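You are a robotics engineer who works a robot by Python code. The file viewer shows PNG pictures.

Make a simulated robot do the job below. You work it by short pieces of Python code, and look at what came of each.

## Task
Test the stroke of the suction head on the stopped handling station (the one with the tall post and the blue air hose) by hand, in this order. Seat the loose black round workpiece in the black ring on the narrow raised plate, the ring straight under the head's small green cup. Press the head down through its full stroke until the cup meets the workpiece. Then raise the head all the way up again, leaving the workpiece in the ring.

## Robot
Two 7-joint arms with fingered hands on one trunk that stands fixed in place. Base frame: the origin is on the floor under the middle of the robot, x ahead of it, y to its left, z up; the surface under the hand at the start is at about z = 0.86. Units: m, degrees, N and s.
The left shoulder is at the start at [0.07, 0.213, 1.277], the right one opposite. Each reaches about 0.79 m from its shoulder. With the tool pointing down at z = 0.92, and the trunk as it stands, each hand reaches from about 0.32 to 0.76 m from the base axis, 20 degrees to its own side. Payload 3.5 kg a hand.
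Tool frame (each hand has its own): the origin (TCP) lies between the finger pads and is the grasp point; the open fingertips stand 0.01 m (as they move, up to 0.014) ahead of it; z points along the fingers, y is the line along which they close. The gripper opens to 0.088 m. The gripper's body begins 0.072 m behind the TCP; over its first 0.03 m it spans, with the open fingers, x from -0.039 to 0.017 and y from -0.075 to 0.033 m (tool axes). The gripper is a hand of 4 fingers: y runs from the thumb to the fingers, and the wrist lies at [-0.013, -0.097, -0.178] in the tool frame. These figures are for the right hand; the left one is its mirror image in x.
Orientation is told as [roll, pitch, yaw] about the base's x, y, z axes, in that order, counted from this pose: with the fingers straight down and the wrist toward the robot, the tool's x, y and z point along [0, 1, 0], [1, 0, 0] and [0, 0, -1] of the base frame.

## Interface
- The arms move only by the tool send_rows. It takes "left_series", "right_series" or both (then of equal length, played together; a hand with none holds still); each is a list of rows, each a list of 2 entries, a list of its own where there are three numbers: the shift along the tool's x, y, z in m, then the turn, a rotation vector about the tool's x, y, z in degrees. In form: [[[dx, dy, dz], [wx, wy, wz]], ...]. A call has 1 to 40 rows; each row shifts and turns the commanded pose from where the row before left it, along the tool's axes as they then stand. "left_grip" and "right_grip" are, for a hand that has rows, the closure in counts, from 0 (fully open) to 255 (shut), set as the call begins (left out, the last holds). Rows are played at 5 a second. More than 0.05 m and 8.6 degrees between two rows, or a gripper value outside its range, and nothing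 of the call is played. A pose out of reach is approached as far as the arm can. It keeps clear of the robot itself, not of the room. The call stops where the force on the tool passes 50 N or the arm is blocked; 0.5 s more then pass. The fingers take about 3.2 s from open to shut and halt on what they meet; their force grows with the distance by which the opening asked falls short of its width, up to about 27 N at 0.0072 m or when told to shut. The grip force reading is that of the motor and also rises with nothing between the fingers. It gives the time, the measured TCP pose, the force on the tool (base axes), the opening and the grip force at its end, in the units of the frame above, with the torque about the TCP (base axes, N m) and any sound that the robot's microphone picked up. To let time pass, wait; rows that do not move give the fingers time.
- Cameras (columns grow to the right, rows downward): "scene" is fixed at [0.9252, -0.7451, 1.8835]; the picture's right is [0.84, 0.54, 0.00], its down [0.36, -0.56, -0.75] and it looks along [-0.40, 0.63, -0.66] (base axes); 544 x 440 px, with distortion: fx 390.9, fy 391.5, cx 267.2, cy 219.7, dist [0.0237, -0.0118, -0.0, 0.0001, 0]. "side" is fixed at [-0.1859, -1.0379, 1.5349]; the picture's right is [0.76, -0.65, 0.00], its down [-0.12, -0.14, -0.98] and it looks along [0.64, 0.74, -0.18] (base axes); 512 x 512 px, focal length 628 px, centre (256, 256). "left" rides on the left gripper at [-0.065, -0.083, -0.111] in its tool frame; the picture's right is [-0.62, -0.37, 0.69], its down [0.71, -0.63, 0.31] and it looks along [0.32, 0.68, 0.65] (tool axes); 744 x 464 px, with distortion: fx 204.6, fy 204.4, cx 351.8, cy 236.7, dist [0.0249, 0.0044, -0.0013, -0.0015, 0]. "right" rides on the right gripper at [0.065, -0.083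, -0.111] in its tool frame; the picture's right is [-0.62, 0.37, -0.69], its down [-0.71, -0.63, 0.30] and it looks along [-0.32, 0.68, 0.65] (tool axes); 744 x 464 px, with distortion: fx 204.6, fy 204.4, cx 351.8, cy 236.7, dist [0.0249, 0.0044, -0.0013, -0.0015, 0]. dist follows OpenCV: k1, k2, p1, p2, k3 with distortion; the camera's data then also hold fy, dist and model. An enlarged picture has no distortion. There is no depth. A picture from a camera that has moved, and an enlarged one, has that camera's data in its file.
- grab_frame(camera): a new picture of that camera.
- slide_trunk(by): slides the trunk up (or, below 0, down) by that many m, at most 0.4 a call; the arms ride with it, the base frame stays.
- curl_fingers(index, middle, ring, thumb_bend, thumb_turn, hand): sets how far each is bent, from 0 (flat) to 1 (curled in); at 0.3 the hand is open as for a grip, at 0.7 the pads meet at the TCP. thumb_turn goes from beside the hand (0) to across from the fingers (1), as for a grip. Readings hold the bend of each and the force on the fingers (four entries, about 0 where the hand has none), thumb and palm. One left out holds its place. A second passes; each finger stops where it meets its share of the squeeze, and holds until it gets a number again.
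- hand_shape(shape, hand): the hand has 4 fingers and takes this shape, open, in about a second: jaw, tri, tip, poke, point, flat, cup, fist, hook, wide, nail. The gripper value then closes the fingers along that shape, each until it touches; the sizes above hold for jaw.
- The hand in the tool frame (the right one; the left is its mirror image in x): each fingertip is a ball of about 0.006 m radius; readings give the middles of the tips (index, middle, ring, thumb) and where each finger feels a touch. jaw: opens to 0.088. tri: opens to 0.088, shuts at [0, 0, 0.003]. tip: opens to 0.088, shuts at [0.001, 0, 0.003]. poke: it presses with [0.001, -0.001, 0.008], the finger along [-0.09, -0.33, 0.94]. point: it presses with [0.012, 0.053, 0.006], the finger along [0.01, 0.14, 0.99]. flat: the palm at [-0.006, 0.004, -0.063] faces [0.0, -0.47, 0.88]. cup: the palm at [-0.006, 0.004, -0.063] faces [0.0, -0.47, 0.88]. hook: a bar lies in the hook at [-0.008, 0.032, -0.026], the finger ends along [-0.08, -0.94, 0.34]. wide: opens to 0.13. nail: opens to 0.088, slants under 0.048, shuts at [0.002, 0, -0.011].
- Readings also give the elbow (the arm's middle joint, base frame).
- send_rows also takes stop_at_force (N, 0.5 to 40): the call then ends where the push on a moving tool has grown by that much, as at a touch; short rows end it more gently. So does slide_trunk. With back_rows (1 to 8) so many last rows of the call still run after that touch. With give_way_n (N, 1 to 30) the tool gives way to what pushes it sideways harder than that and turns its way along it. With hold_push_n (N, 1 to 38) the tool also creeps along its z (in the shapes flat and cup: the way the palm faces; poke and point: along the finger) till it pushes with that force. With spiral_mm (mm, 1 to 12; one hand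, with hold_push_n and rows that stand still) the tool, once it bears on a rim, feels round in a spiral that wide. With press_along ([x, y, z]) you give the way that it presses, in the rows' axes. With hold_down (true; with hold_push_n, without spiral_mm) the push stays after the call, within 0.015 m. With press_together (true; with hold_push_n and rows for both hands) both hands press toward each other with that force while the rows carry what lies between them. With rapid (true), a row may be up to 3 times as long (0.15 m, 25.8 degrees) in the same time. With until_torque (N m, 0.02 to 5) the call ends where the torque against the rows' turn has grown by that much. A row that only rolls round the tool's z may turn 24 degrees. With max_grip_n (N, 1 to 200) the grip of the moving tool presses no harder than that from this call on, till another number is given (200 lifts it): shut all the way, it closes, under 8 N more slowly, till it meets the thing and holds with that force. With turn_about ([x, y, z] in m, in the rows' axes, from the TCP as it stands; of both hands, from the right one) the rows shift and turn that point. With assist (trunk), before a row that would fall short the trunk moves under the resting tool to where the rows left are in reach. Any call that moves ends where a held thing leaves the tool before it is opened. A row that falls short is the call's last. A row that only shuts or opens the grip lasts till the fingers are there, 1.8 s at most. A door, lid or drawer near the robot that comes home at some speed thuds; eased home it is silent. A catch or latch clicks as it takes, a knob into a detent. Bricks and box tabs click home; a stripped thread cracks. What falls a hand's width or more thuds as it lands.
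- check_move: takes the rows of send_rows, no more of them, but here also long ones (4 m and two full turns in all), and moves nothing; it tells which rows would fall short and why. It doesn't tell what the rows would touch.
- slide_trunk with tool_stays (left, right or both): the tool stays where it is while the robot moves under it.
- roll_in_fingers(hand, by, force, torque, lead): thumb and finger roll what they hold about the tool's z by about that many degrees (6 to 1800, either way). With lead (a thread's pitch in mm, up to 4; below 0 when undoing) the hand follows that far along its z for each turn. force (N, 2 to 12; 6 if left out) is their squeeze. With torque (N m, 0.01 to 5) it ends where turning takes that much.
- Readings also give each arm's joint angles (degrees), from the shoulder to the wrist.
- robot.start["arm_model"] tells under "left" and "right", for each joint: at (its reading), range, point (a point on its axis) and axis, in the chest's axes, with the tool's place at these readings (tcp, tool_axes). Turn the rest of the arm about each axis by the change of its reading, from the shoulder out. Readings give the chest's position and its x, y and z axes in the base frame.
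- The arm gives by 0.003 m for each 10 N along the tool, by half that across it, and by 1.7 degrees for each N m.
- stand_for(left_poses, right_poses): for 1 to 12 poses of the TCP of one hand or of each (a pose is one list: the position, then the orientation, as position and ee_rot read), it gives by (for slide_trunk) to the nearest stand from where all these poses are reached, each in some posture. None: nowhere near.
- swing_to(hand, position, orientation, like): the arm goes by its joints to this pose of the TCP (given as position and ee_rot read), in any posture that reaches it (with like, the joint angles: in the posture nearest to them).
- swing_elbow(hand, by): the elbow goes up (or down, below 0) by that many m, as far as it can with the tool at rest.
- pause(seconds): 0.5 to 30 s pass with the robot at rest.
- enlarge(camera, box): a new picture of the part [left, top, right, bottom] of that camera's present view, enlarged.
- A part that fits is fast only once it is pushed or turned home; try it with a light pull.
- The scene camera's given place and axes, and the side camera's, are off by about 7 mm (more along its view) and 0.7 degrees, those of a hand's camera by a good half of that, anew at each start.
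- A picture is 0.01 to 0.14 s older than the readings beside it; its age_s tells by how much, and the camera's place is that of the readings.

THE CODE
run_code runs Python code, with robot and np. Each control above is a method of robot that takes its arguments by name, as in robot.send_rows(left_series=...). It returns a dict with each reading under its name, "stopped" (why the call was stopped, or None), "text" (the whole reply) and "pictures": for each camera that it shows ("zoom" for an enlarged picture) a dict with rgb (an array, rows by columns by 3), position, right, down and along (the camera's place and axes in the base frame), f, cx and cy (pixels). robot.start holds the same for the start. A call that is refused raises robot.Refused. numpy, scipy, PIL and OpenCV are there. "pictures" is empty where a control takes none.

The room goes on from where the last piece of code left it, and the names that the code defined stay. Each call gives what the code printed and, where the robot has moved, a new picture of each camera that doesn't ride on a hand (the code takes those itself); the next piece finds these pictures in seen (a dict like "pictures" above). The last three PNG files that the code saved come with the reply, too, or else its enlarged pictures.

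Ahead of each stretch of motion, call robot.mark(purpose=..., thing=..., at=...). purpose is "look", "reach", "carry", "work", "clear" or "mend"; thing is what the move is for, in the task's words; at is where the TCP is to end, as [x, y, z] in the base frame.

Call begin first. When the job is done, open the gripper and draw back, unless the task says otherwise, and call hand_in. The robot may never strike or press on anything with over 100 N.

Request:
begin()

```text
The code runs in /workdir/runs/start0.
time_s: 0.0
left_position: [0.4637, 0.0679, 1.5474]
left_ee_rot: [0.1, 0.1, 0.0]
left_contact_force: [-0.8, -0.5, -0.3]
left_torque: [-0.02, 0.0, 0.0]
left_finger_gap: 0.0879
left_finger_force: 0.1
left_shape: jaw
left_bend: [0.3, 0.3, 0.3, 0.3, 0.97]
left_finger forces: [0.0, 0.0, 0.1, 0.0, 0.0, 0.0]
left_fingertips: [[-0.0049, 0.0491, 0.0025], [0.0094, 0.0498, 0.0034], [0.0233, 0.0504, 0.0], [0.0, -0.0502, 0.0006]]
left_joint angles: [170.0, -8.5, 3.5, 46.9, -36.2, -84.5, 44.7]
left_elbow: [0.15, 0.1665, 1.5584]
right_position: [0.4557, -0.3345, 1.5923]
right_ee_rot: [0.0, 0.0, 0.0]
right_contact_force: [-0.9, 0.0, 0.4]
right_torque: [-0.03, 0.0, -0.02]
right_finger_gap: 0.0876
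right_finger_force: 0.1
right_shape: jaw
right_bend: [0.3, 0.3, 0.3, 0.3, 0.97]
right_finger forces: [0.0, 0.1, 0.1, 0.0, 0.0, 0.0]
right_fingertips: [[0.0048, 0.0492, 0.0024], [-0.0099, 0.0509, 0.0035], [-0.0235, 0.0501, 0.0003], [-0.0006, -0.0495, 0.0002]]
right_joint angles: [164.8, 11.8, -8.4, 28.8, -3.8, -98.0, -10.6]
right_elbow: [0.169, -0.2776, 1.5463]
trunk travel left (down, up): [-0.84, 0.0]
chest position: [0.0026, -0.001, 1.2764]
chest axes: [[1.0, 0.0, -0.0023], [0.0, 1.0, 0.0009], [0.0023, -0.0009, 1.0]]
at 0 s; pictures: scene, side
```

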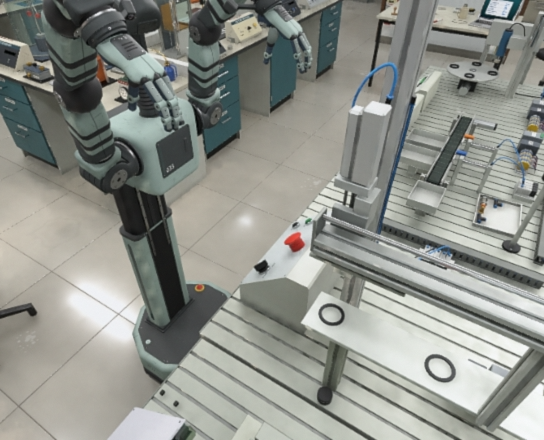

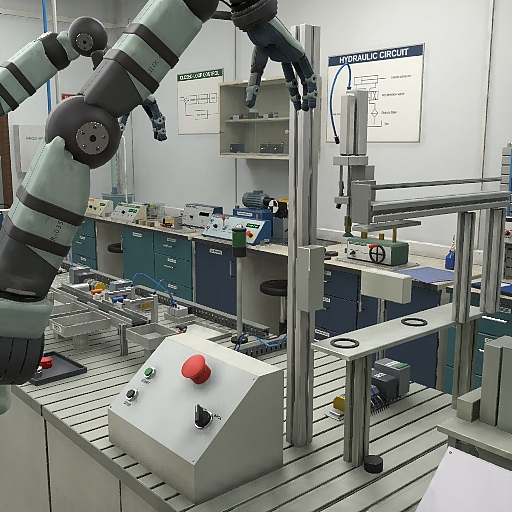

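```python
import cv2, json
from PIL import Image
print(robot.start.keys())
print(robot.start['arm_model'])
for k,v in robot.start['pictures'].items():
    print(k,{a:b for a,b in v.items() if a!='rgb'})
def save(p,name):
    Image.fromarray(np.asarray(p['rgb']).astype(np.uint8)).save(name)
Z={}
def zoom(cam,box,name):
    r=robot.enlarge(camera=cam,box=box)
    p=r['pictures']['zoom']; Z[name]=p; save(p,name+'.png')
    print(name,p['rgb'].shape,{a:b for a,b in p.items() if a!='rgb'})
    return p
zoom('scene',[290,270,440,420],'a1')
zoom('side',[300,60,460,260],'a2')
zoom('side',[290,300,470,490],'a3')
```

```text
dict_keys(['stopped', 'text', 'time_s', 'left_position', 'left_ee_rot', 'left_contact_force', 'left_torque', 'left_finger_gap', 'left_finger_force', 'left_shape', 'left_bend', 'left_finger forces', 'left_fingertips', 'left_joint angles', 'left_elbow', 'right_position', 'right_ee_rot', 'right_contact_force', 'right_torque', 'right_finger_gap', 'right_finger_force', 'right_shape', 'right_bend', 'right_finger forces', 'right_fingertips', 'right_joint angles', 'right_elbow', 'trunk travel left (down, up)', 'chest position', 'chest axes', 'pictures', 'arm_model'])
{'left': {'at': [169.99, -8.54, 3.45, 46.89, -36.21, -84.47, 44.69], 'range': [[-66.0, 170.0], [-23.0, 147.0], [-147.0, 147.0], [2.0, 144.0], [-84.0, 84.0], [-115.0, 115.0], [-172.0, 172.0]], 'point': [[0.067, 0.1465, 0.0002], [0.067, 0.214, 0.0001], [0.082, 0.201, 0.0864], [0.1455, 0.1687, 0.2824], [0.3142, 0.1348, 0.425], [0.3592, 0.0841, 0.4504], [0.3924, 0.0841, 0.4066]], 'axis': [[0.0, -1.0, 0.0009], [-0.9852, 0.0002, 0.1716], [-0.1697, 0.1477, -0.9744], [0.0848, 0.9872, 0.1349], [-0.5471, -0.067, 0.8344], [-0.5604, -0.7112, -0.4246], [-0.6045, 0.0007, 0.7966]], 'slides': [False, False, False, False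, False, False, False], 'tcp': [0.4566, 0.0714, 0.2729], 'tool_axes': [[0.0001, 1.0, -0.0008], [1.0, -0.0001, 0.0034], [0.0034, -0.0008, -1.0]]}, 'right': {'at': [164.76, 11.83, -8.38, 28.77, -3.84, -97.97, -10.64], 'range': [[-66.0, 170.0], [-23.0, 147.0], [-147.0, 147.0], [2.0, 144.0], [-84.0, 84.0], [-115.0, 115.0], [-172.0, 172.0]], 'point': [[0.067, -0.1443, 0.0004], [0.067, -0.2117, 0.0005], [0.0896, -0.2298, 0.0842], [0.1697, -0.2761, 0.2711], [0.2998, -0.3303, 0.4446], [0.3497, -0.3435, 0.4952], [0.383, -0.3435, 0.4514]], 'axis': [[0.0, -1.0, 0.0009], [0.9655, -0.0002, -0.2606], [0.255, -0.2042, 0.9451], [0.1936, 0.9684, 0.157], [0.7077, -0.027, -0.706], [-0.1477, -0.9829, -0.1104], [0.6052, -0.0015, -0.7961]], 'slides': [False, False, False, False, False, False, False], 'tcp': [0.4474, -0.3312, 0.3177], 'tool_axes': [[0.0006, 1.0, -0.0014], [1.0, -0.0006, 0.0042], [0.0042, -0.0014, -1.0]]}}
scene {'position': array([ 0.9252, -0.7451,  1.8835]), 'right': array([0.8428, 0.5382, 0.    ]), 'down': array([ 0.3552, -0.5562, -0.7513]), 'along': array([-0.4043,  0.6332, -0.6599]), 'f': 390.9, 'cx': 267.2, 'cy': 219.7, 'fy': 391.5, 'dist': array([ 0.0237, -0.0118, -0.    ,  0.0001,  0.    ]), 'model': 'radial', 'age_s': 0.026}
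right {'position': array([ 0.3716, -0.2674,  1.7028]), 'right': array([ 0.3689, -0.6194,  0.6931]), 'down': array([-0.6306, -0.7145, -0.3029]), 'along': array([ 0.6828, -0.3254, -0.6541]), 'f': 204.6, 'cx': 351.8, 'cy': 236.7, 'fy': 204.4, 'dist': array([ 0.0249,  0.0044, -0.0013, -0.0015,  0.    ]), 'model': 'radial', 'age_s': 0.036}
left {'position': array([0.3816, 0.0026, 1.6585]), 'right': array([-0.3677, -0.6189, -0.6941]), 'down': array([-0.6311,  0.7142, -0.3025]), 'along': array([ 0.6829,  0.3268, -0.6532]), 'f': 204.6, 'cx': 351.8, 'cy': 236.7, 'fy': 204.4, 'dist': array([ 0.0249,  0.0044, -0.0013, -0.0015,  0.    ]), 'model': 'radial', 'age_s': 0.033}
side {'position': array([-0.1859, -1.0379,  1.5349]), 'right': array([ 0.7557, -0.6549,  0.    ]), 'down': array([-0.119 , -0.1373, -0.9834]), 'along': array([ 0.644 ,  0.7431, -0.1817]), 'f': 627.9, 'cx': 256.0, 'cy': 256.0, 'age_s': 0.036}
a1 (442, 544, 3) {'position': array([ 0.9252, -0.7451,  1.8835]), 'right': array([0.8428, 0.5382, 0.    ]), 'down': array([ 0.3552, -0.5562, -0.7513]), 'along': array([-0.4043,  0.6332, -0.6599]), 'f': 1159.1, 'cx': -16.7, 'cy': -148.4, 'age_s': 0.026}
a2 (512, 512, 3) {'position': array([-0.1859, -1.0379,  1.5349]), 'right': array([ 0.7557, -0.6549,  0.    ]), 'down': array([-0.119 , -0.1373, -0.9834]), 'along': array([ 0.644 ,  0.7431, -0.1817]), 'f': 1607.4, 'cx': -61.4, 'cy': 501.8, 'age_s': 0.036}
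a3 (512, 512, 3) {'position': array([-0.1859, -1.0379,  1.5349]), 'right': array([ 0.7557, -0.6549,  0.    ]), 'down': array([-0.119 , -0.1373, -0.9834]), 'along': array([ 0.644 ,  0.7431, -0.1817]), 'f': 1692.0, 'cx': -78.1, 'cy': -118.6, 'age_s': 0.036}
at 0 s; pictures: a1.png, a2.png, a3.png
```

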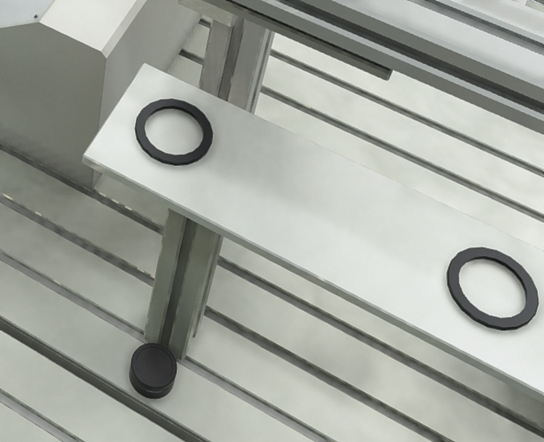

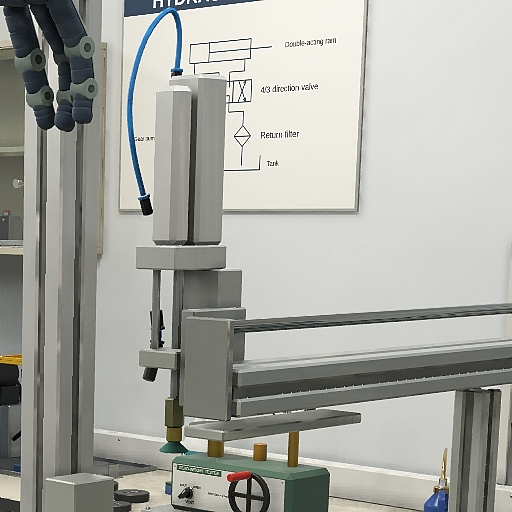

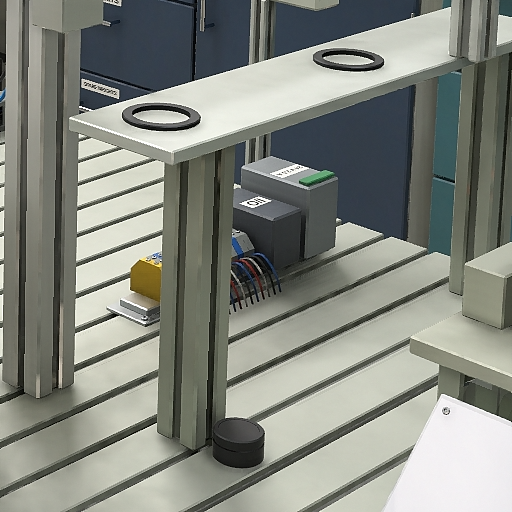

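```python
def grab(cam,name):
    r=robot.grab_frame(camera=cam)
    p=r['pictures'][cam]; Z[name]=p; save(p,name+'.png')
    print(name,p['rgb'].shape,{a:b for a,b in p.items() if a!='rgb'})
    return p
grab('right','r0');grab('left','l0')
zoom('scene',[290,60,450,280],'a4')
```

```text
r0 (464, 744, 3) {'position': array([ 0.3716, -0.2674,  1.7028]), 'right': array([ 0.3689, -0.6194,  0.6931]), 'down': array([-0.6306, -0.7145, -0.3029]), 'along': array([ 0.6828, -0.3254, -0.6541]), 'f': 204.6, 'cx': 351.8, 'cy': 236.7, 'fy': 204.4, 'dist': array([ 0.0249,  0.0044, -0.0013, -0.0015,  0.    ]), 'model': 'radial', 'age_s': 0.036}
l0 (464, 744, 3) {'position': array([0.3816, 0.0026, 1.6585]), 'right': array([-0.3677, -0.6189, -0.6941]), 'down': array([-0.6311,  0.7142, -0.3025]), 'along': array([ 0.6829,  0.3268, -0.6532]), 'f': 204.6, 'cx': 351.8, 'cy': 236.7, 'fy': 204.4, 'dist': array([ 0.0249,  0.0044, -0.0013, -0.0015,  0.    ]), 'model': 'radial', 'age_s': 0.033}
a4 (442, 544, 3) {'position': array([ 0.9252, -0.7451,  1.8835]), 'right': array([0.8428, 0.5382, 0.    ]), 'down': array([ 0.3552, -0.5562, -0.7513]), 'along': array([-0.4043,  0.6332, -0.6599]), 'f': 788.2, 'cx': 65.7, 'cy': 320.2, 'age_s': 0.026}
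at 0 s; pictures: r0.png, l0.png, a4.png
```

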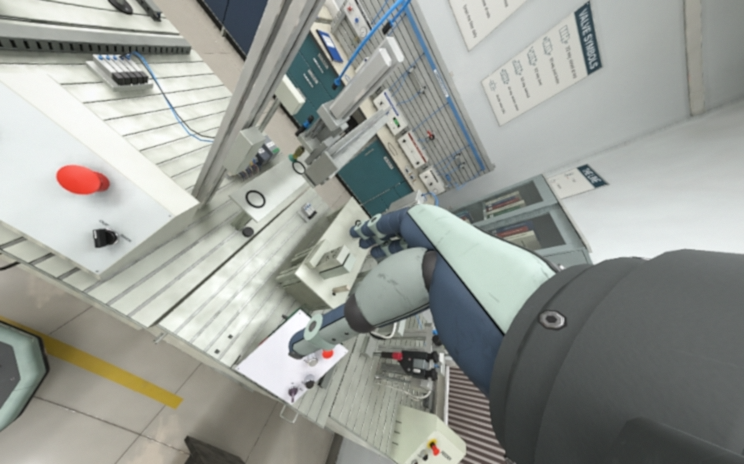

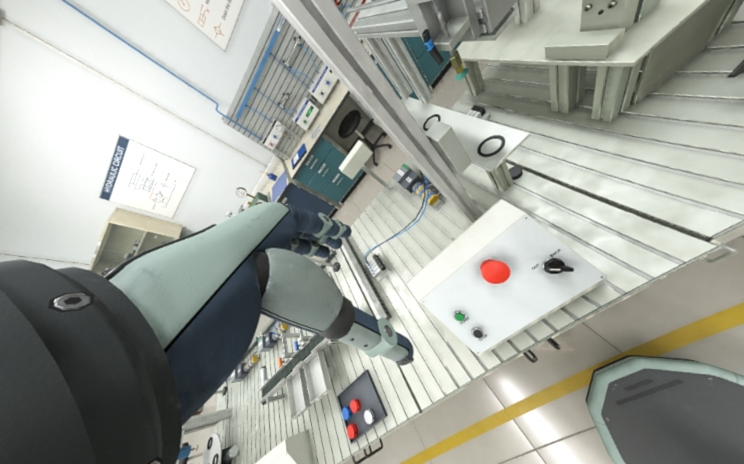

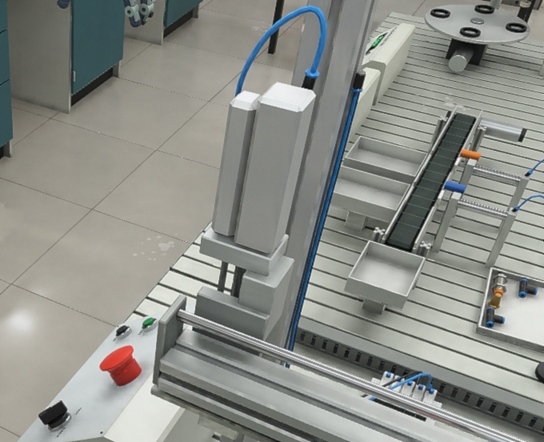

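```python
zoom('right',[270,20,430,200],'r1')
zoom('left',[390,0,550,100],'l1')
zoom('side',[315,150,405,250],'s1')
```

```text
r1 (462, 744, 3) {'position': array([ 0.3716, -0.2674,  1.7028]), 'right': array([ 0.3689, -0.6194,  0.6931]), 'down': array([-0.6306, -0.7145, -0.3029]), 'along': array([ 0.6828, -0.3254, -0.6541]), 'f': 545.7, 'cx': 376.2, 'cy': 558.8, 'age_s': 0.036}
l1 (462, 744, 3) {'position': array([0.3816, 0.0026, 1.6585]), 'right': array([-0.3677, -0.6189, -0.6941]), 'down': array([-0.6311,  0.7142, -0.3025]), 'along': array([ 0.6829,  0.3268, -0.6532]), 'f': 986.2, 'cx': -178.4, 'cy': 1095.1, 'age_s': 0.033}
s1 (512, 512, 3) {'position': array([-0.1859, -1.0379,  1.5349]), 'right': array([ 0.7557, -0.6549,  0.    ]), 'down': array([-0.119 , -0.1373, -0.9834]), 'along': array([ 0.644 ,  0.7431, -0.1817]), 'f': 3214.9, 'cx': -276.5, 'cy': 542.7, 'age_s': 0.036}
at 0 s; pictures: r1.png, l1.png, s1.png
```

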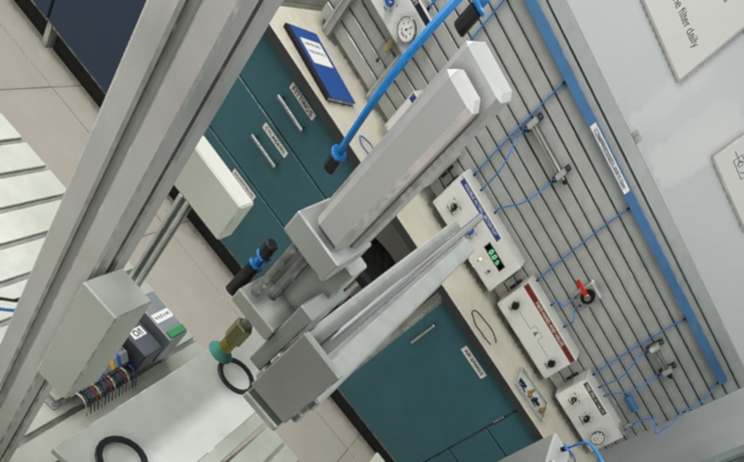

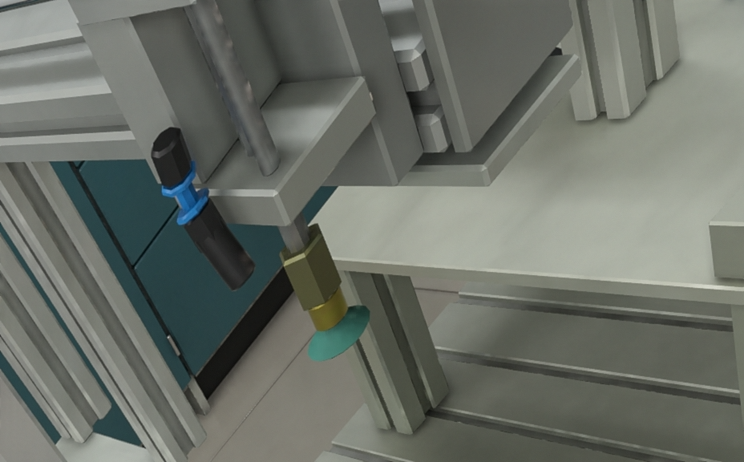

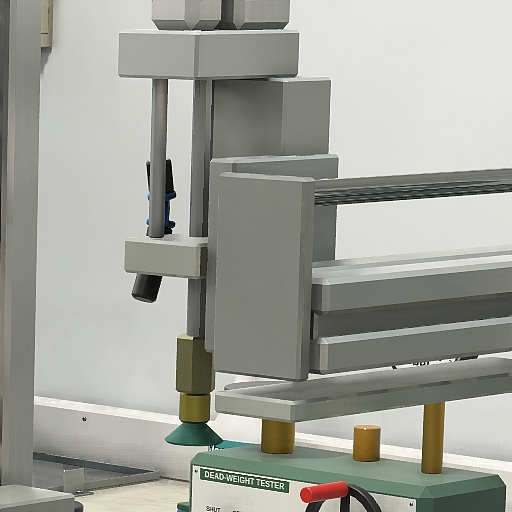

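```python
def ray(p,u,v):
    if 'dist' in p and p.get('dist') is not None:
        K=np.array([[p['f'],0,p['cx']],[0,p.get('fy',p['f']),p['cy']],[0,0,1.]])
        x,y=cv2.undistortPoints(np.array([[[u,v]]],float),K,np.array(p['dist'],float))[0,0]
    else:
        x=(u-p['cx'])/p['f'];y=(v-p['cy'])/p['f']
    d=np.array(p['along'])+x*np.array(p['right'])+y*np.array(p['down'])
    return np.array(p['position'],float),d/np.linalg.norm(d)
def tri(*obs):
    A=np.zeros((3,3));b=np.zeros(3);rs=[]
    for n,u,v in obs:
        o,d=ray(Z[n],u,v);M=np.eye(3)-np.outer(d,d);A+=M;b+=M@o;rs.append((o,M))
    X=np.linalg.solve(A,b)
    return X.round(4),[round(float(np.linalg.norm(M@(X-o))),4) for o,M in rs]
def onz(n,u,v,z):
    o,d=ray(Z[n],u,v);return (o+d*(z-o[2])/d[2]).round(4)
def proj(n,X):
    p=Z[n] if isinstance(n,str) else n
    d=np.array(X)-p['position'];z=d@p['along'];x=d@p['right']/z;y=d@p['down']/z
    if 'dist' in p:
        k1,k2,p1,p2,k3=p['dist'];r2=x*x+y*y;s=1+k1*r2+k2*r2*r2
        x,y=x*s+2*p1*x*y+p2*(r2+2*x*x),y*s+p1*(r2+2*y*y)+2*p2*x*y
    return np.array([p['cx']+p['f']*x,p['cy']+p.get('fy',p['f'])*y])
print('ring1',tri(('a1',174,131),('a3',161,115)),tri(('a1',174,131),('a3',161,115),('r0',255,199),('l0',491,146)))
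print('ring2',tri(('a1',492,287),('a3',348,58)))
print('wp top',tri(('a1',153,365),('a3',238,430)))
print('cup',tri(('s1',194,438),('l1',339,333)),tri(('s1',194,438),('l1',339,333),('r1',219,352)))
print('plate corner',tri(('a1',84,155),('a3',173,153)),tri(('a1',144,64),('a3',71,117)))
zoom('right',[215,170,295,250],'r2')
zoom('left',[400,85,560,200],'l2')
zoom('side',[340,430,410,490],'s2')
```

```text
ring1 (array([ 0.7642, -0.2181,  1.1253]), [0.0025, 0.0025]) (array([ 0.7655, -0.2129,  1.1231]), [0.0032, 0.0052, 0.0056, 0.0019])
ring2 (array([ 1.0061, -0.2165,  1.1239]), [0.0035, 0.0035])
wp top (array([ 0.8005, -0.274 ,  0.8741]), [0.0023, 0.0023])
cup (array([ 0.7707, -0.2162,  1.3464]), [0.0003, 0.0003]) (array([ 0.7691, -0.2127,  1.3462]), [0.0035, 0.0031, 0.0059])
plate corner (array([ 0.7148, -0.2726,  1.1211]), [0.0028, 0.0028]) (array([ 0.7146, -0.1704,  1.1227]), [0.0028, 0.0028])
r2 (462, 744, 3) {'position': array([ 0.3716, -0.2674,  1.7028]), 'right': array([ 0.3689, -0.6194,  0.6931]), 'down': array([-0.6306, -0.7145, -0.3029]), 'along': array([ 0.6828, -0.3254, -0.6541]), 'f': 1187.2, 'cx': 926.6, 'cy': 384.6, 'age_s': 0.036}
l2 (462, 744, 3) {'position': array([0.3816, 0.0026, 1.6585]), 'right': array([-0.3677, -0.6189, -0.6941]), 'down': array([-0.6311,  0.7142, -0.3025]), 'along': array([ 0.6829,  0.3268, -0.6532]), 'f': 831.6, 'cx': -137.3, 'cy': 605.8, 'age_s': 0.033}
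s2 (512, 512, 3) {'position': array([-0.1859, -1.0379,  1.5349]), 'right': array([ 0.7557, -0.6549,  0.    ]), 'down': array([-0.119 , -0.1373, -0.9834]), 'along': array([ 0.644 ,  0.7431, -0.1817]), 'f': 4592.7, 'cx': -614.4, 'cy': -1236.1, 'age_s': 0.036}
at 0 s; pictures: r2.png, l2.png, s2.png
```

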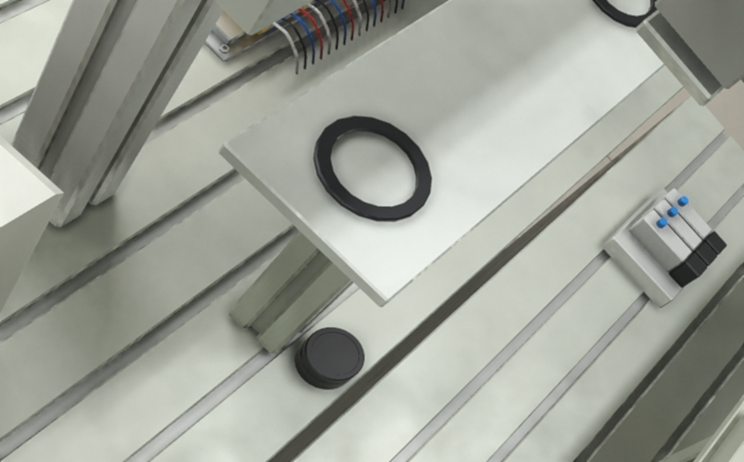

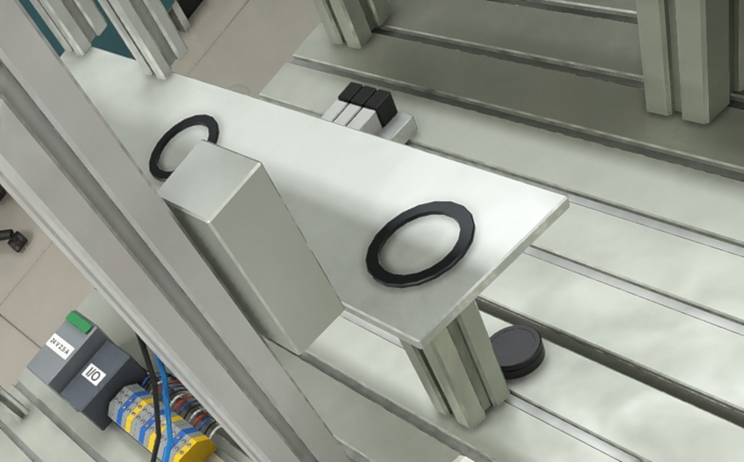

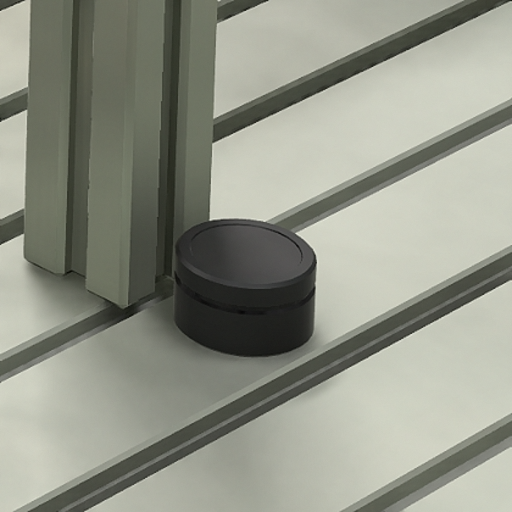

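```python
zoom('right',[280,100,360,190],'r3')
zoom('left',[330,0,470,87],'l3')
zoom('scene',[305,160,405,260],'a5')
```

```text
r3 (462, 744, 3) {'position': array([ 0.3716, -0.2674,  1.7028]), 'right': array([ 0.3689, -0.6194,  0.6931]), 'down': array([-0.6306, -0.7145, -0.3029]), 'along': array([ 0.6828, -0.3254, -0.6541]), 'f': 1067.7, 'cx': 536.7, 'cy': 704.0, 'age_s': 0.036}
l3 (462, 744, 3) {'position': array([0.3816, 0.0026, 1.6585]), 'right': array([-0.3677, -0.6189, -0.6941]), 'down': array([-0.6311,  0.7142, -0.3025]), 'along': array([ 0.6829,  0.3268, -0.6532]), 'f': 1111.2, 'cx': 115.6, 'cy': 1243.5, 'age_s': 0.033}
a5 (442, 544, 3) {'position': array([ 0.9252, -0.7451,  1.8835]), 'right': array([0.8428, 0.5382, 0.    ]), 'down': array([ 0.3552, -0.5562, -0.7513]), 'along': array([-0.4043,  0.6332, -0.6599]), 'f': 1729.7, 'cx': -115.8, 'cy': 263.5, 'age_s': 0.026}
at 0 s; pictures: r3.png, l3.png, a5.png
```

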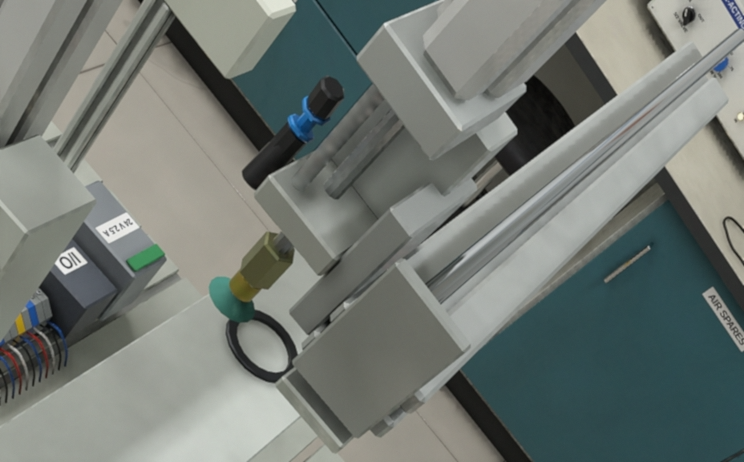

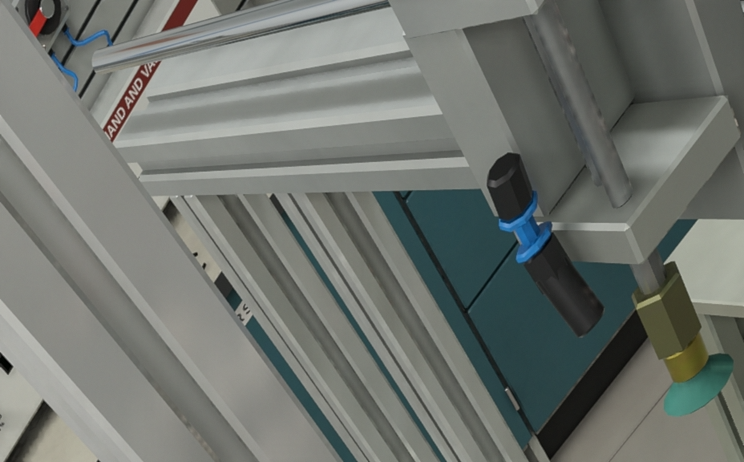

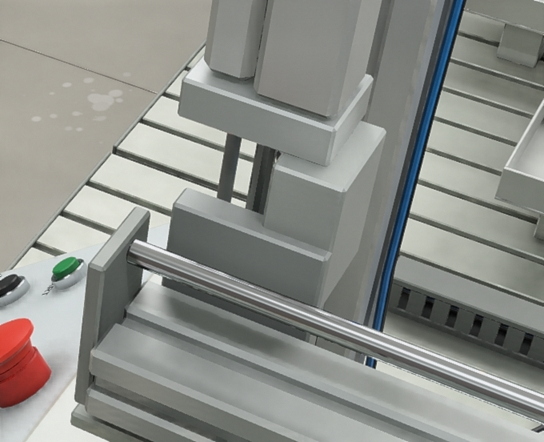

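```python
zoom('right',[160,170,400,410],'r4')
zoom('side',[330,300,512,512],'s3')
zoom('scene',[100,260,400,440],'a6')
```

```text
r4 (462, 744, 3) {'position': array([ 0.3716, -0.2674,  1.7028]), 'right': array([ 0.3689, -0.6194,  0.6931]), 'down': array([-0.6306, -0.7145, -0.3029]), 'along': array([ 0.6828, -0.3254, -0.6541]), 'f': 398.6, 'cx': 506.4, 'cy': 129.4, 'age_s': 0.036}
s3 (512, 512, 3) {'position': array([-0.1859, -1.0379,  1.5349]), 'right': array([ 0.7557, -0.6549,  0.    ]), 'down': array([-0.119 , -0.1373, -0.9834]), 'along': array([ 0.644 ,  0.7431, -0.1817]), 'f': 1516.5, 'cx': -106.3, 'cy': -106.3, 'age_s': 0.036}
a6 (442, 544, 3) {'position': array([ 0.9252, -0.7451,  1.8835]), 'right': array([0.8428, 0.5382, 0.    ]), 'down': array([ 0.3552, -0.5562, -0.7513]), 'along': array([-0.4043,  0.6332, -0.6599]), 'f': 711.2, 'cx': 302.9, 'cy': 35.0, 'age_s': 0.026}
at 0 s; pictures: r4.png, s3.png, a6.png
```

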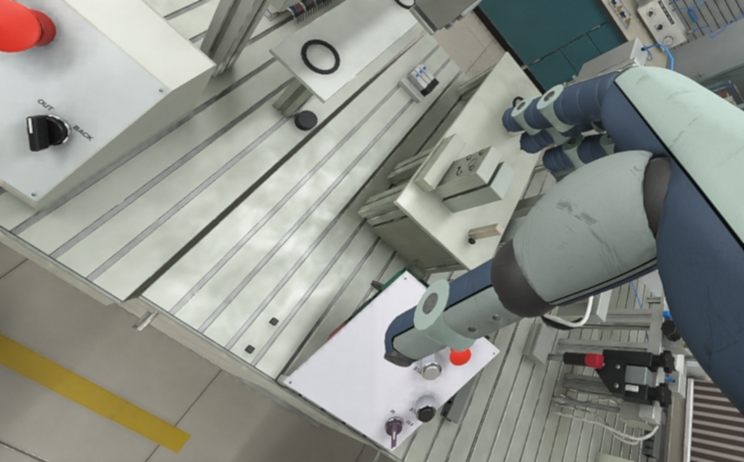

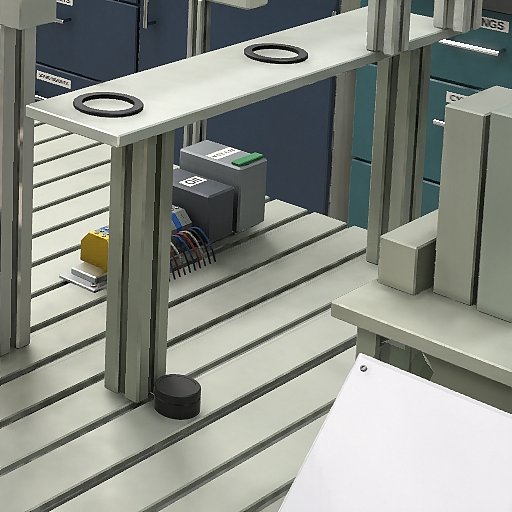

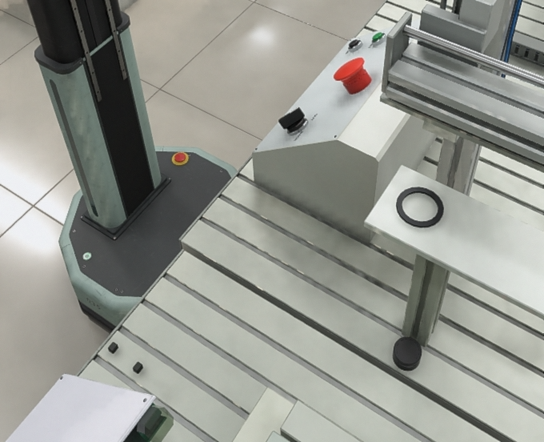

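```python
zoom('side',[235,35,325,125],'s4')
zoom('scene',[105,60,205,142],'a7')
zoom('scene',[285,345,375,418],'a8')
```

```text
s4 (512, 512, 3) {'position': array([-0.1859, -1.0379,  1.5349]), 'right': array([ 0.7557, -0.6549,  0.    ]), 'down': array([-0.119 , -0.1373, -0.9834]), 'along': array([ 0.644 ,  0.7431, -0.1817]), 'f': 3572.1, 'cx': 119.5, 'cy': 1257.2, 'age_s': 0.036}
a7 (442, 544, 3) {'position': array([ 0.9252, -0.7451,  1.8835]), 'right': array([0.8428, 0.5382, 0.    ]), 'down': array([ 0.3552, -0.5562, -0.7513]), 'along': array([-0.4043,  0.6332, -0.6599]), 'f': 2115.8, 'cx': 876.9, 'cy': 859.4, 'age_s': 0.026}
a8 (442, 544, 3) {'position': array([ 0.9252, -0.7451,  1.8835]), 'right': array([0.8428, 0.5382, 0.    ]), 'down': array([ 0.3552, -0.5562, -0.7513]), 'along': array([-0.4043,  0.6332, -0.6599]), 'f': 2371.2, 'cx': -107.6, 'cy': -754.9, 'age_s': 0.026}
at 0 s; pictures: s4.png, a7.png, a8.png
```

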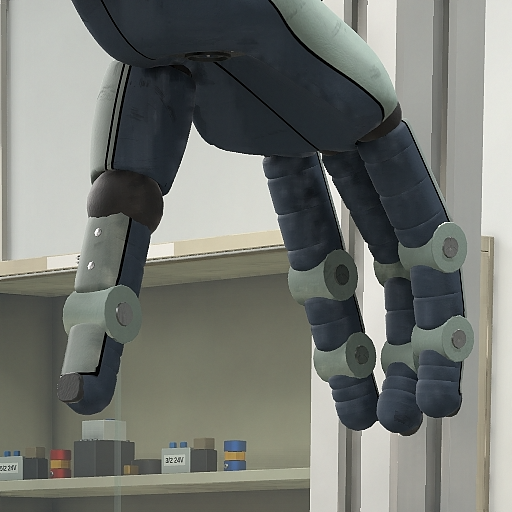

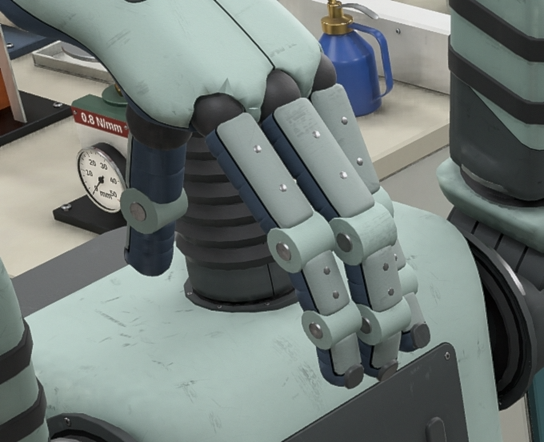

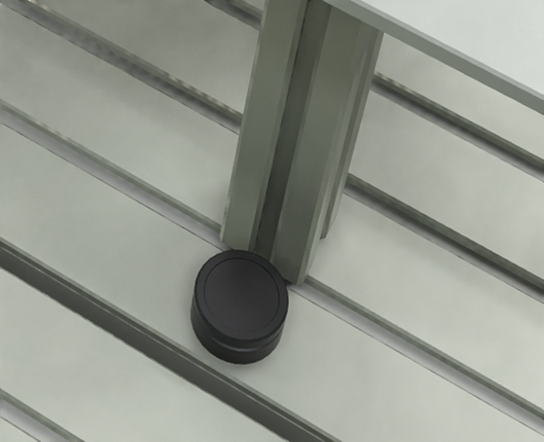

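```python
zoom('side',[100,230,340,512],'s5')
zoom('right',[0,110,280,300],'r5')
zoom('left',[395,150,635,360],'l5')
```

```text
s5 (512, 512, 3) {'position': array([-0.1859, -1.0379,  1.5349]), 'right': array([ 0.7557, -0.6549,  0.    ]), 'down': array([-0.119 , -0.1373, -0.9834]), 'along': array([ 0.644 ,  0.7431, -0.1817]), 'f': 1140.0, 'cx': 321.4, 'cy': 47.2, 'age_s': 0.036}
r5 (462, 744, 3) {'position': array([ 0.3716, -0.2674,  1.7028]), 'right': array([ 0.3689, -0.6194,  0.6931]), 'down': array([-0.6306, -0.7145, -0.3029]), 'along': array([ 0.6828, -0.3254, -0.6541]), 'f': 503.3, 'cx': 853.3, 'cy': 306.6, 'age_s': 0.036}
l5 (462, 744, 3) {'position': array([0.3816, 0.0026, 1.6585]), 'right': array([-0.3677, -0.6189, -0.6941]), 'down': array([-0.6311,  0.7142, -0.3025]), 'along': array([ 0.6829,  0.3268, -0.6532]), 'f': 452.9, 'cx': 26.1, 'cy': 190.7, 'age_s': 0.033}
at 0 s; pictures: s5.png, r5.png, l5.png
```

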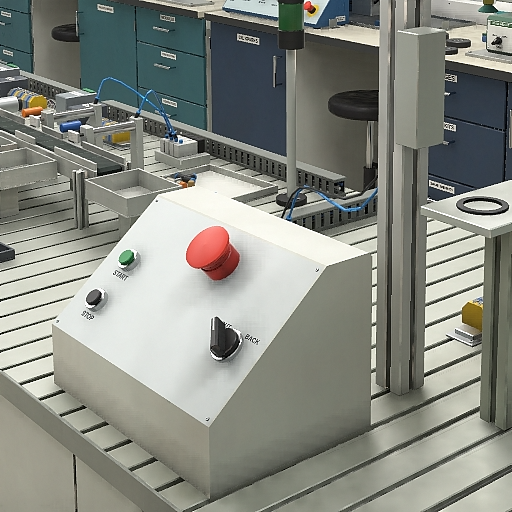

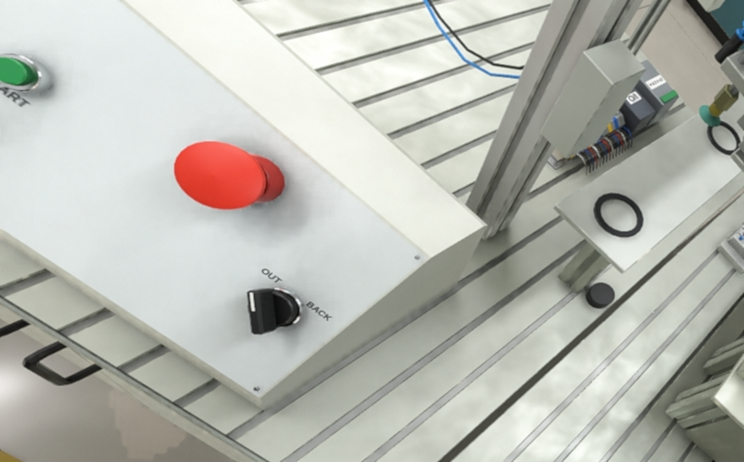

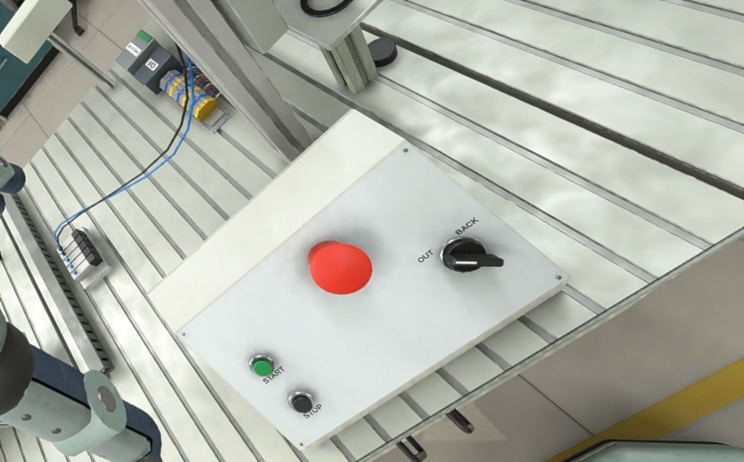

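```python
from scipy.optimize import least_squares
from scipy.spatial.transform import Rotation as Rot
R0=np.array([[0,1,0],[1,0,0],[0,0,-1.]]).T
def R_of(rpy): return Rot.from_euler('xyz',rpy,degrees=True).as_matrix()@R0
def rpy_of(R): return Rot.from_matrix(R@R0.T).as_euler('xyz',degrees=True)
S=robot.start
camof=lambda n:{'a':'scene','s':'side','r':'right','l':'left'}[n[0]] if n not in('a2','a3') else 'side'
tipsR=np.array(S['right_position'])+np.array(S['right_fingertips'])@R_of(S['right_ee_rot']).T
known={'idx':(tipsR[0],[('s4',357,410),('a7',410,335)]),'mid':(tipsR[1],[('s4',399,414),('a7',379,361)]),'rng':(tipsR[2],[('s4',438,397),('a7',340,370)]),'thb':(tipsR[3],[('s4',92,393),('a7',151,258)])}
for k,(X,ob) in known.items(): print(k,[(proj(n,X).round(1),(u,v)) for n,u,v in ob])
pts={
'plateNR':[('a1',84,155),('a3',173,153),('r2',386,300),('l2',567,198)],
'plateNL':[('a1',144,64),('a3',71,117),('r2',222,146),('l2',421,341)],
'ring1':[('a1',174,130),('a3',161,114.5),('r2',374,166.5),('l2',420,242)],
'ring2':[('a1',493,286.5),('a3',348,57.5)],
'wp':[('a8',241,295),('s2',246,254),('r2',334,353)],
'cup':[('s1',194,439),('l1',339,334),('r3',231,300)],
'yokeNL':[('s1',126,241),('l1',279,192),('r3',256,194)],
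'yokeNR':[('l1',362,78),('r3',332,257)],
'blkNR':[('s1',196,37),('r3',462,125),('a5',183,80)],
'blkFR':[('s1',298,33),('r3',526,88),('a5',331,127)],
'blkNL':[('s1',119,33),('r3',385,22)],
'endL':[('s1',218,175),('r3',402,261),('a5',137,207)],
'endR':[('s1',305,180),('r3',468,349),('a5',90,264)],
'scr1':[('s5',317,269.5),('r5',417,257.5),('l5',405.5,150)],
'scr2':[('s5',207,420),('r5',256.5,388.5),('l5',558,277.5)],
'scr3':[('s5',157.5,200),('l5',184,334)],
'scr4':[('s5',57.5,322),('l5',301,444.5)],
'conBR':[('s5',371,254),('r5',486,225),('l5',353,109),('a6',378,157)],
'boxNR':[('s5',420,34),('r5',616,84),('l2',260,165)],
'legNR':[('s2',124,308),('r2',271,353),('a8',224,243),('l2',508,400)],
}
cams=['scene','side','right','left']; names=list(pts)
def corr(p,c):
    q=dict(p);Rm=Rot.from_rotvec(c[3:]).as_matrix()
    q['position']=p['position']+c[:3]
    for a in('right','down','along'): q[a]=Rm@p[a]
    return q
X0=np.array([tri(*pts[k])[0] for k in names])
for k in names: print(k,tri(*pts[k]))
def res(x):
    C=dict(zip(cams,x[:24].reshape(4,6)));X=x[24:].reshape(-1,3);r=[]
    for c in cams:
        s=1 if c in('scene','side') else .55
        r+=list(C[c][:3]/(0.005*s))+list(C[c][3:]/np.radians(0.45*s))
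    for k,Xi in zip(names,X):
        for n,u,v in pts[k]: r+=list((proj(corr(Z[n],C[camof(n)]),Xi)-[u,v])/1.5)
    for k,(Xi,ob) in known.items():
        for n,u,v in ob: r+=list((proj(corr(Z[n],C[camof(n)]),Xi)-[u,v])/5)
    return np.array(r)
sol=least_squares(res,np.r_[np.zeros(24),X0.ravel()],loss='soft_l1',x_scale=0.003)
C=dict(zip(cams,sol.x[:24].reshape(4,6)));XX=dict(zip(names,sol.x[24:].reshape(-1,3)))
for c in cams: print(c,C[c][:3].round(4),np.degrees(C[c][3:]).round(2))
for k in names: print(k,XX[k].round(4),[(proj(corr(Z[n],C[camof(n)]),XX[k])-[u,v]).round(1).tolist() for n,u,v in pts[k]])
for k,(Xi,ob) in known.items(): print(k,[(proj(corr(Z[n],C[camof(n)]),Xi)-[u,v]).round(1).tolist() for n,u,v in ob])
```

```text
idx [(array([335.9, 389.3]), (357, 410)), (array([435.8, 320.1]), (410, 335))]
mid [(array([379.1, 391.4]), (399, 414)), (array([407. , 344.9]), (379, 361))]
rng [(array([413.7, 376.6]), (438, 397)), (array([371. , 353.1]), (340, 370))]
thb [(array([ 68.3, 364.5]), (92, 393)), (array([183.9, 240.8]), (151, 258))]
plateNR (array([ 0.7165, -0.2676,  1.1189]), [0.0039, 0.0051, 0.0048, 0.0012])
plateNL (array([ 0.7158, -0.1643,  1.1199]), [0.0035, 0.0058, 0.0049, 0.0012])
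ring1 (array([ 0.7657, -0.2133,  1.1243]), [0.0034, 0.0049, 0.0051, 0.0017])
ring2 (array([ 1.0066, -0.2161,  1.1242]), [0.0036, 0.0036])
wp (array([ 0.803 , -0.2694,  0.8708]), [0.0034, 0.0049, 0.0044])
cup (array([ 0.7695, -0.2129,  1.3459]), [0.0031, 0.0029, 0.0053])
yokeNL (array([ 0.7407, -0.199 ,  1.4234]), [0.0045, 0.0047, 0.0083])
yokeNR (array([ 0.7311, -0.2294,  1.4339]), [0.0016, 0.0016])
blkNR (array([ 0.7362, -0.2338,  1.505 ]), [0.0061, 0.0051, 0.004])
blkFR (array([ 0.7943, -0.2341,  1.5053]), [0.0065, 0.0044, 0.0041])
blkNL (array([ 0.7489, -0.189 ,  1.5011]), [0.0026, 0.0026])
endL (array([ 0.7313, -0.252 ,  1.4545]), [0.0049, 0.0046, 0.0036])
endR (array([ 0.7316, -0.292 ,  1.4542]), [0.0051, 0.0047, 0.0038])
scr1 (array([ 0.5959, -0.1232,  1.0608]), [0.0034, 0.0036, 0.0011])
scr2 (array([ 0.4448, -0.1221,  0.9331]), [0.0032, 0.0026, 0.0014])
scr3 (array([0.5991, 0.2051, 1.0591]), [0.003, 0.003])
scr4 (array([0.4465, 0.2064, 0.9311]), [0.0033, 0.0033])
conBR (array([ 0.6666, -0.132 ,  1.0671]), [0.0066, 0.0033, 0.001, 0.0046])
boxNR (array([ 0.7353, -0.1414,  1.3133]), [0.0034, 0.0042, 0.0019])
legNR (array([ 0.7838, -0.2402,  0.8471]), [0.0054, 0.0024, 0.0042, 0.0028])
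scene [0.001  0.0069 0.0011] [-0.05  0.11 -0.36]
side [-0.      0.0007  0.0023] [ 0.14 -0.16  0.33]
right [ 0.001  -0.0006  0.0046] [ 0.07  0.03 -0.14]
left [ 0.0007  0.0009 -0.    ] [ 0.02 -0.06  0.07]
plateNR [ 0.7164 -0.2637  1.1244] [[-0.2, 0.5], [-0.8, -0.2], [0.2, 0.3], [-0.4, -0.1]]
plateNL [ 0.7156 -0.1607  1.1251] [[-1.2, -0.4], [-1.2, 1.1], [1.3, -0.3], [-0.4, 0.2]]
ring1 [ 0.7654 -0.2098  1.1299] [[-0.9, -0.3], [0.3, -0.4], [0.7, 0.9], [-1.1, 1.1]]
ring2 [ 1.0078 -0.2086  1.1286] [[0.1, -0.6], [0.6, 0.4]]
wp [ 0.8025 -0.2659  0.8777] [[0.2, 0.9], [-0.3, -0.5], [-0.6, 0.7]]
cup [ 0.7646 -0.2103  1.3529] [[-1.2, 0.4], [-0.7, -0.2], [1.1, 0.7]]
yokeNL [ 0.7382 -0.1966  1.4307] [[-0.6, 1.1], [1.5, 0.3], [14.6, -9.7]]
yokeNR [ 0.7367 -0.2302  1.4331] [[0.4, 0.2], [0.4, -0.4]]
blkNR [ 0.7375 -0.2302  1.51  ] [[0.1, -1.6], [-1.1, 1.3], [0.8, -0.2]]
blkFR [ 0.7954 -0.2309  1.5103] [[-0.3, -0.7], [0.1, -0.9], [-0.5, 2.5]]
blkNL [ 0.7374 -0.1915  1.5101] [[-0.3, 0.3], [0.4, -0.1]]
endL [ 0.7324 -0.2484  1.4594] [[2.5, -0.4], [-2.6, 0.4], [0.1, -0.9]]
endR [ 0.7323 -0.2884  1.4594] [[0.3, 0.1], [-0.2, -0.2], [-0.2, -0.1]]
scr1 [ 0.5938 -0.121   1.0685] [[0.7, -0.1], [-0.3, -0.0], [0.1, 0.1]]
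scr2 [ 0.4442 -0.1198  0.9397] [[1.3, -0.1], [-0.4, 0.1], [0.0, 0.3]]
scr3 [0.5934 0.2049 1.069 ] [[0.5, -0.1], [0.1, 0.5]]
scr4 [0.4435 0.2077 0.9392] [[0.8, 0.0], [-0.0, 0.7]]
conBR [ 0.6674 -0.1288  1.0716] [[-0.1, -0.7], [-0.7, -0.0], [-0.4, -0.3], [-0.7, 2.4]]
boxNR [ 0.7301 -0.1392  1.3198] [[-0.6, 1.3], [-2.3, 1.2], [-1.1, -1.4]]
legNR [ 0.7831 -0.2376  0.8557] [[0.1, 0.5], [-0.6, -1.2], [0.8, -0.7], [3.0, -4.9]]
idx [[1.7, 1.9], [-2.4, -0.2]]
mid [[2.9, 0.1], [-0.5, -0.9]]
rng [[-1.4, 2.4], [2.0, -1.3]]
thb [[-0.7, -5.2], [3.5, -2.3]]
at 0 s; pictures: none, as the robot has not moved
```

```python
Zraw=dict(Z)
for n in list(Z): Z[n]=corr(Zraw[n],C[camof(n)])
def onx(n,u,v,x):
    o,d=ray(Z[n],u,v);return (o+d*(x-o[0])/d[0]).round(4)
def ony(n,u,v,y):
    o,d=ray(Z[n],u,v);return (o+d*(y-o[1])/d[1]).round(4)
wp=XX['wp'];p=Z['s2'];D=(wp-p['position'])@p['along']
print('wp dia',141*D/p['f']*np.cos(np.arctan((246-p['cx'])/p['f'])), 'bottom centre',ony('s2',244,319,wp[1]))
print('leg',[onz('s2',u,v,0.855) for u,v in[(24,258),(60,274),(87,290),(122,307),(130,306),(155,293)]],[onz('a8',u,v,0.855) for u,v in[(222,243),(301,285),(322,240)]],[onz('r2',u,v,0.855) for u,v in[(230,317),(270,353)]])
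print('ring inner',[np.linalg.norm(onz('r2',u,v,1.130)[:2]-XX['ring1'][:2]).round(4) for u,v in[(330,158),(416,178),(360,130),(388,206)]],'outer',[np.linalg.norm(onz('r2',u,v,1.130)[:2]-XX['ring1'][:2]).round(4) for u,v in[(316,152),(432,178),(358,116),(390,220)]])
print('box',[onz('r5',u,v,1.32) for u,v in[(585,51),(616,84),(644,68),(620,40)]],onx('s5',417,149,0.73))
print('post',[onz('s5',u,v,0.855) for u,v in[(377,385),(402,396),(424,387)]],onx('side' if 0 else 'a2',60,20,0.73))
print('yoke',[onx('s1',u,v,0.7375) for u,v in[(126,241),(126,272),(203,246),(203,277)]],[onx('l1',u,v,0.7375) for u,v in[(279,192),(283,226),(362,78),(374,112)]],[onx('r3',u,v,0.7375) for u,v in[(268,178),(256,196),(332,257),(320,274)]])
print('yoke top pts',[onz('l1',u,v,1.432) for u,v in[(268,168),(205,187),(281,83)]],[onz('r3',u,v,1.432) for u,v in[(303,183),(334,191),(378,218)]],onz('s1',156,236,1.432))
print('stem',[ony('s1',u,v,-0.210) for u,v in[(197,280),(195,337),(195,393),(195,422),(195,440),(176,360),(214,360),(165,438),(223,438)]])
print('fitting top',tri(('s1',159,160),('l1',165,138),('r3',331,86)),'bottom',tri(('s1',143,298),('l1',241,277),('r3',252,180)))
print('carriage',tri(('s1',211,159),('r3',392,208),('a5',187,189)),tri(('s1',224,159),('r3',411,234),('a5',174,205)),tri(('r3',291,312),('l1',398,184)))
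print('lower strip',tri(('s1',216,394),('r3',277,383),('l1',487,166)),tri(('s1',294,402),('r3',343,446),('l1',577,55)))
print('neighbor table corner',tri(('s3',331,304),('r4',396,201),('a6',268,388)))
print('neighbor console',tri(('s3',358,354),('r4',406,271)),tri(('r4',283,384),('a6',63,375)))
print('table edge',onz('a6',181,243,0.855),onz('a6',100,352,0.855))
print('estop',tri(('s5',208,246),('r5',218,176),('l5',341,269)),'sel',tri(('s5',217,330),('r5',257,310),('l5',475,262)))
```

```text
wp dia 0.04003195906062833 bottom centre [ 0.8029 -0.2659  0.857 ]
leg [array([ 0.784 , -0.1982,  0.855 ]), array([ 0.785 , -0.2115,  0.855 ]), array([ 0.7839, -0.2229,  0.855 ]), array([ 0.7841, -0.236 ,  0.855 ]), array([ 0.7863, -0.2372,  0.855 ]), array([ 0.7977, -0.237 ,  0.855 ])] [array([ 0.7822, -0.2383,  0.855 ]), array([ 0.8199, -0.2369,  0.855 ]), array([ 0.8192, -0.2134,  0.855 ])] [array([ 0.7825, -0.2038,  0.855 ]), array([ 0.7825, -0.2381,  0.855 ])]
ring inner [np.float64(0.0223), np.float64(0.0216), np.float64(0.0214), np.float64(0.0221)] outer [np.float64(0.0291), np.float64(0.0303), np.float64(0.0294), np.float64(0.03)]
box [array([ 0.732 , -0.1047,  1.32  ]), array([ 0.733 , -0.1392,  1.32  ]), array([ 0.7744, -0.1372,  1.32  ]), array([ 0.7749, -0.1069,  1.32  ])] [ 0.73   -0.1386  1.1861]
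post [array([ 0.7482, -0.0563,  0.855 ]), array([ 0.7518, -0.0979,  0.855 ]), array([ 0.7899, -0.099 ,  0.855 ])] [ 0.73   -0.1131  1.6834]
yoke [array([ 0.7375, -0.1975,  1.4312]), array([ 0.7375, -0.1979,  1.4193]), array([ 0.7375, -0.2364,  1.4318]), array([ 0.7375, -0.2368,  1.4202])] [array([ 0.7375, -0.1959,  1.4316]), array([ 0.7375, -0.1929,  1.4223]), array([ 0.7375, -0.2307,  1.4327]), array([ 0.7375, -0.2307,  1.4213])] [array([ 0.7375, -0.1947,  1.4321]), array([ 0.7375, -0.1955,  1.4222]), array([ 0.7375, -0.2301,  1.4322]), array([ 0.7375, -0.2313,  1.4224])]
yoke top pts [array([ 0.7512, -0.2035,  1.432 ]), array([ 0.7773, -0.1971,  1.432 ]), array([ 0.7775, -0.2325,  1.432 ])] [array([ 0.7532, -0.2022,  1.432 ]), array([ 0.7664, -0.2104,  1.432 ]), array([ 0.7793, -0.2279,  1.432 ])] [ 0.7562 -0.1961  1.432 ]
stem [array([ 0.765 , -0.21  ,  1.4153]), array([ 0.7647, -0.21  ,  1.3931]), array([ 0.7656, -0.21  ,  1.3711]), array([ 0.766 , -0.21  ,  1.3596]), array([ 0.7663, -0.21  ,  1.3524]), array([ 0.754, -0.21 ,  1.385]), array([ 0.7763, -0.21  ,  1.3832]), array([ 0.7487, -0.21  ,  1.3549]), array([ 0.783 , -0.21  ,  1.3516])]
fitting top (array([ 0.7665, -0.1865,  1.4608]), [0.0008, 0.0008, 0.0014]) bottom (array([ 0.7609, -0.1862,  1.4073]), [0.0006, 0.0005, 0.0003])
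carriage (array([ 0.7455, -0.2324,  1.4632]), [0.0007, 0.0005, 0.0005]) (array([ 0.7441, -0.2425,  1.4632]), [0.0024, 0.001, 0.0018]) (array([ 0.7423, -0.2332,  1.3932]), [0.0008, 0.0008])
lower strip (array([ 0.7275, -0.2517,  1.3777]), [0.0014, 0.0021, 0.0008]) (array([ 0.7296, -0.288 ,  1.3784]), [0.0008, 0.0007, 0.0008])
neighbor table corner (array([ 0.7098, -0.4719,  1.0564]), [0.0005, 0.0004, 0.0005])
neighbor console (array([ 0.6166, -0.5513,  1.0804]), [0.0003, 0.0003]) (array([ 0.4196, -0.5544,  0.8912]), [0.0004, 0.0004])
table edge [ 0.406  -0.2927  0.855 ] [ 0.4219 -0.4958  0.855 ]
estop (array([0.5402, 0.0139, 1.0709]), [0.0001, 0.0002, 0.0001]) sel (array([ 0.4859, -0.0777,  1.0132]), [0.0008, 0.0003, 0.0011])
at 0 s; pictures: none, as the robot has not moved
```

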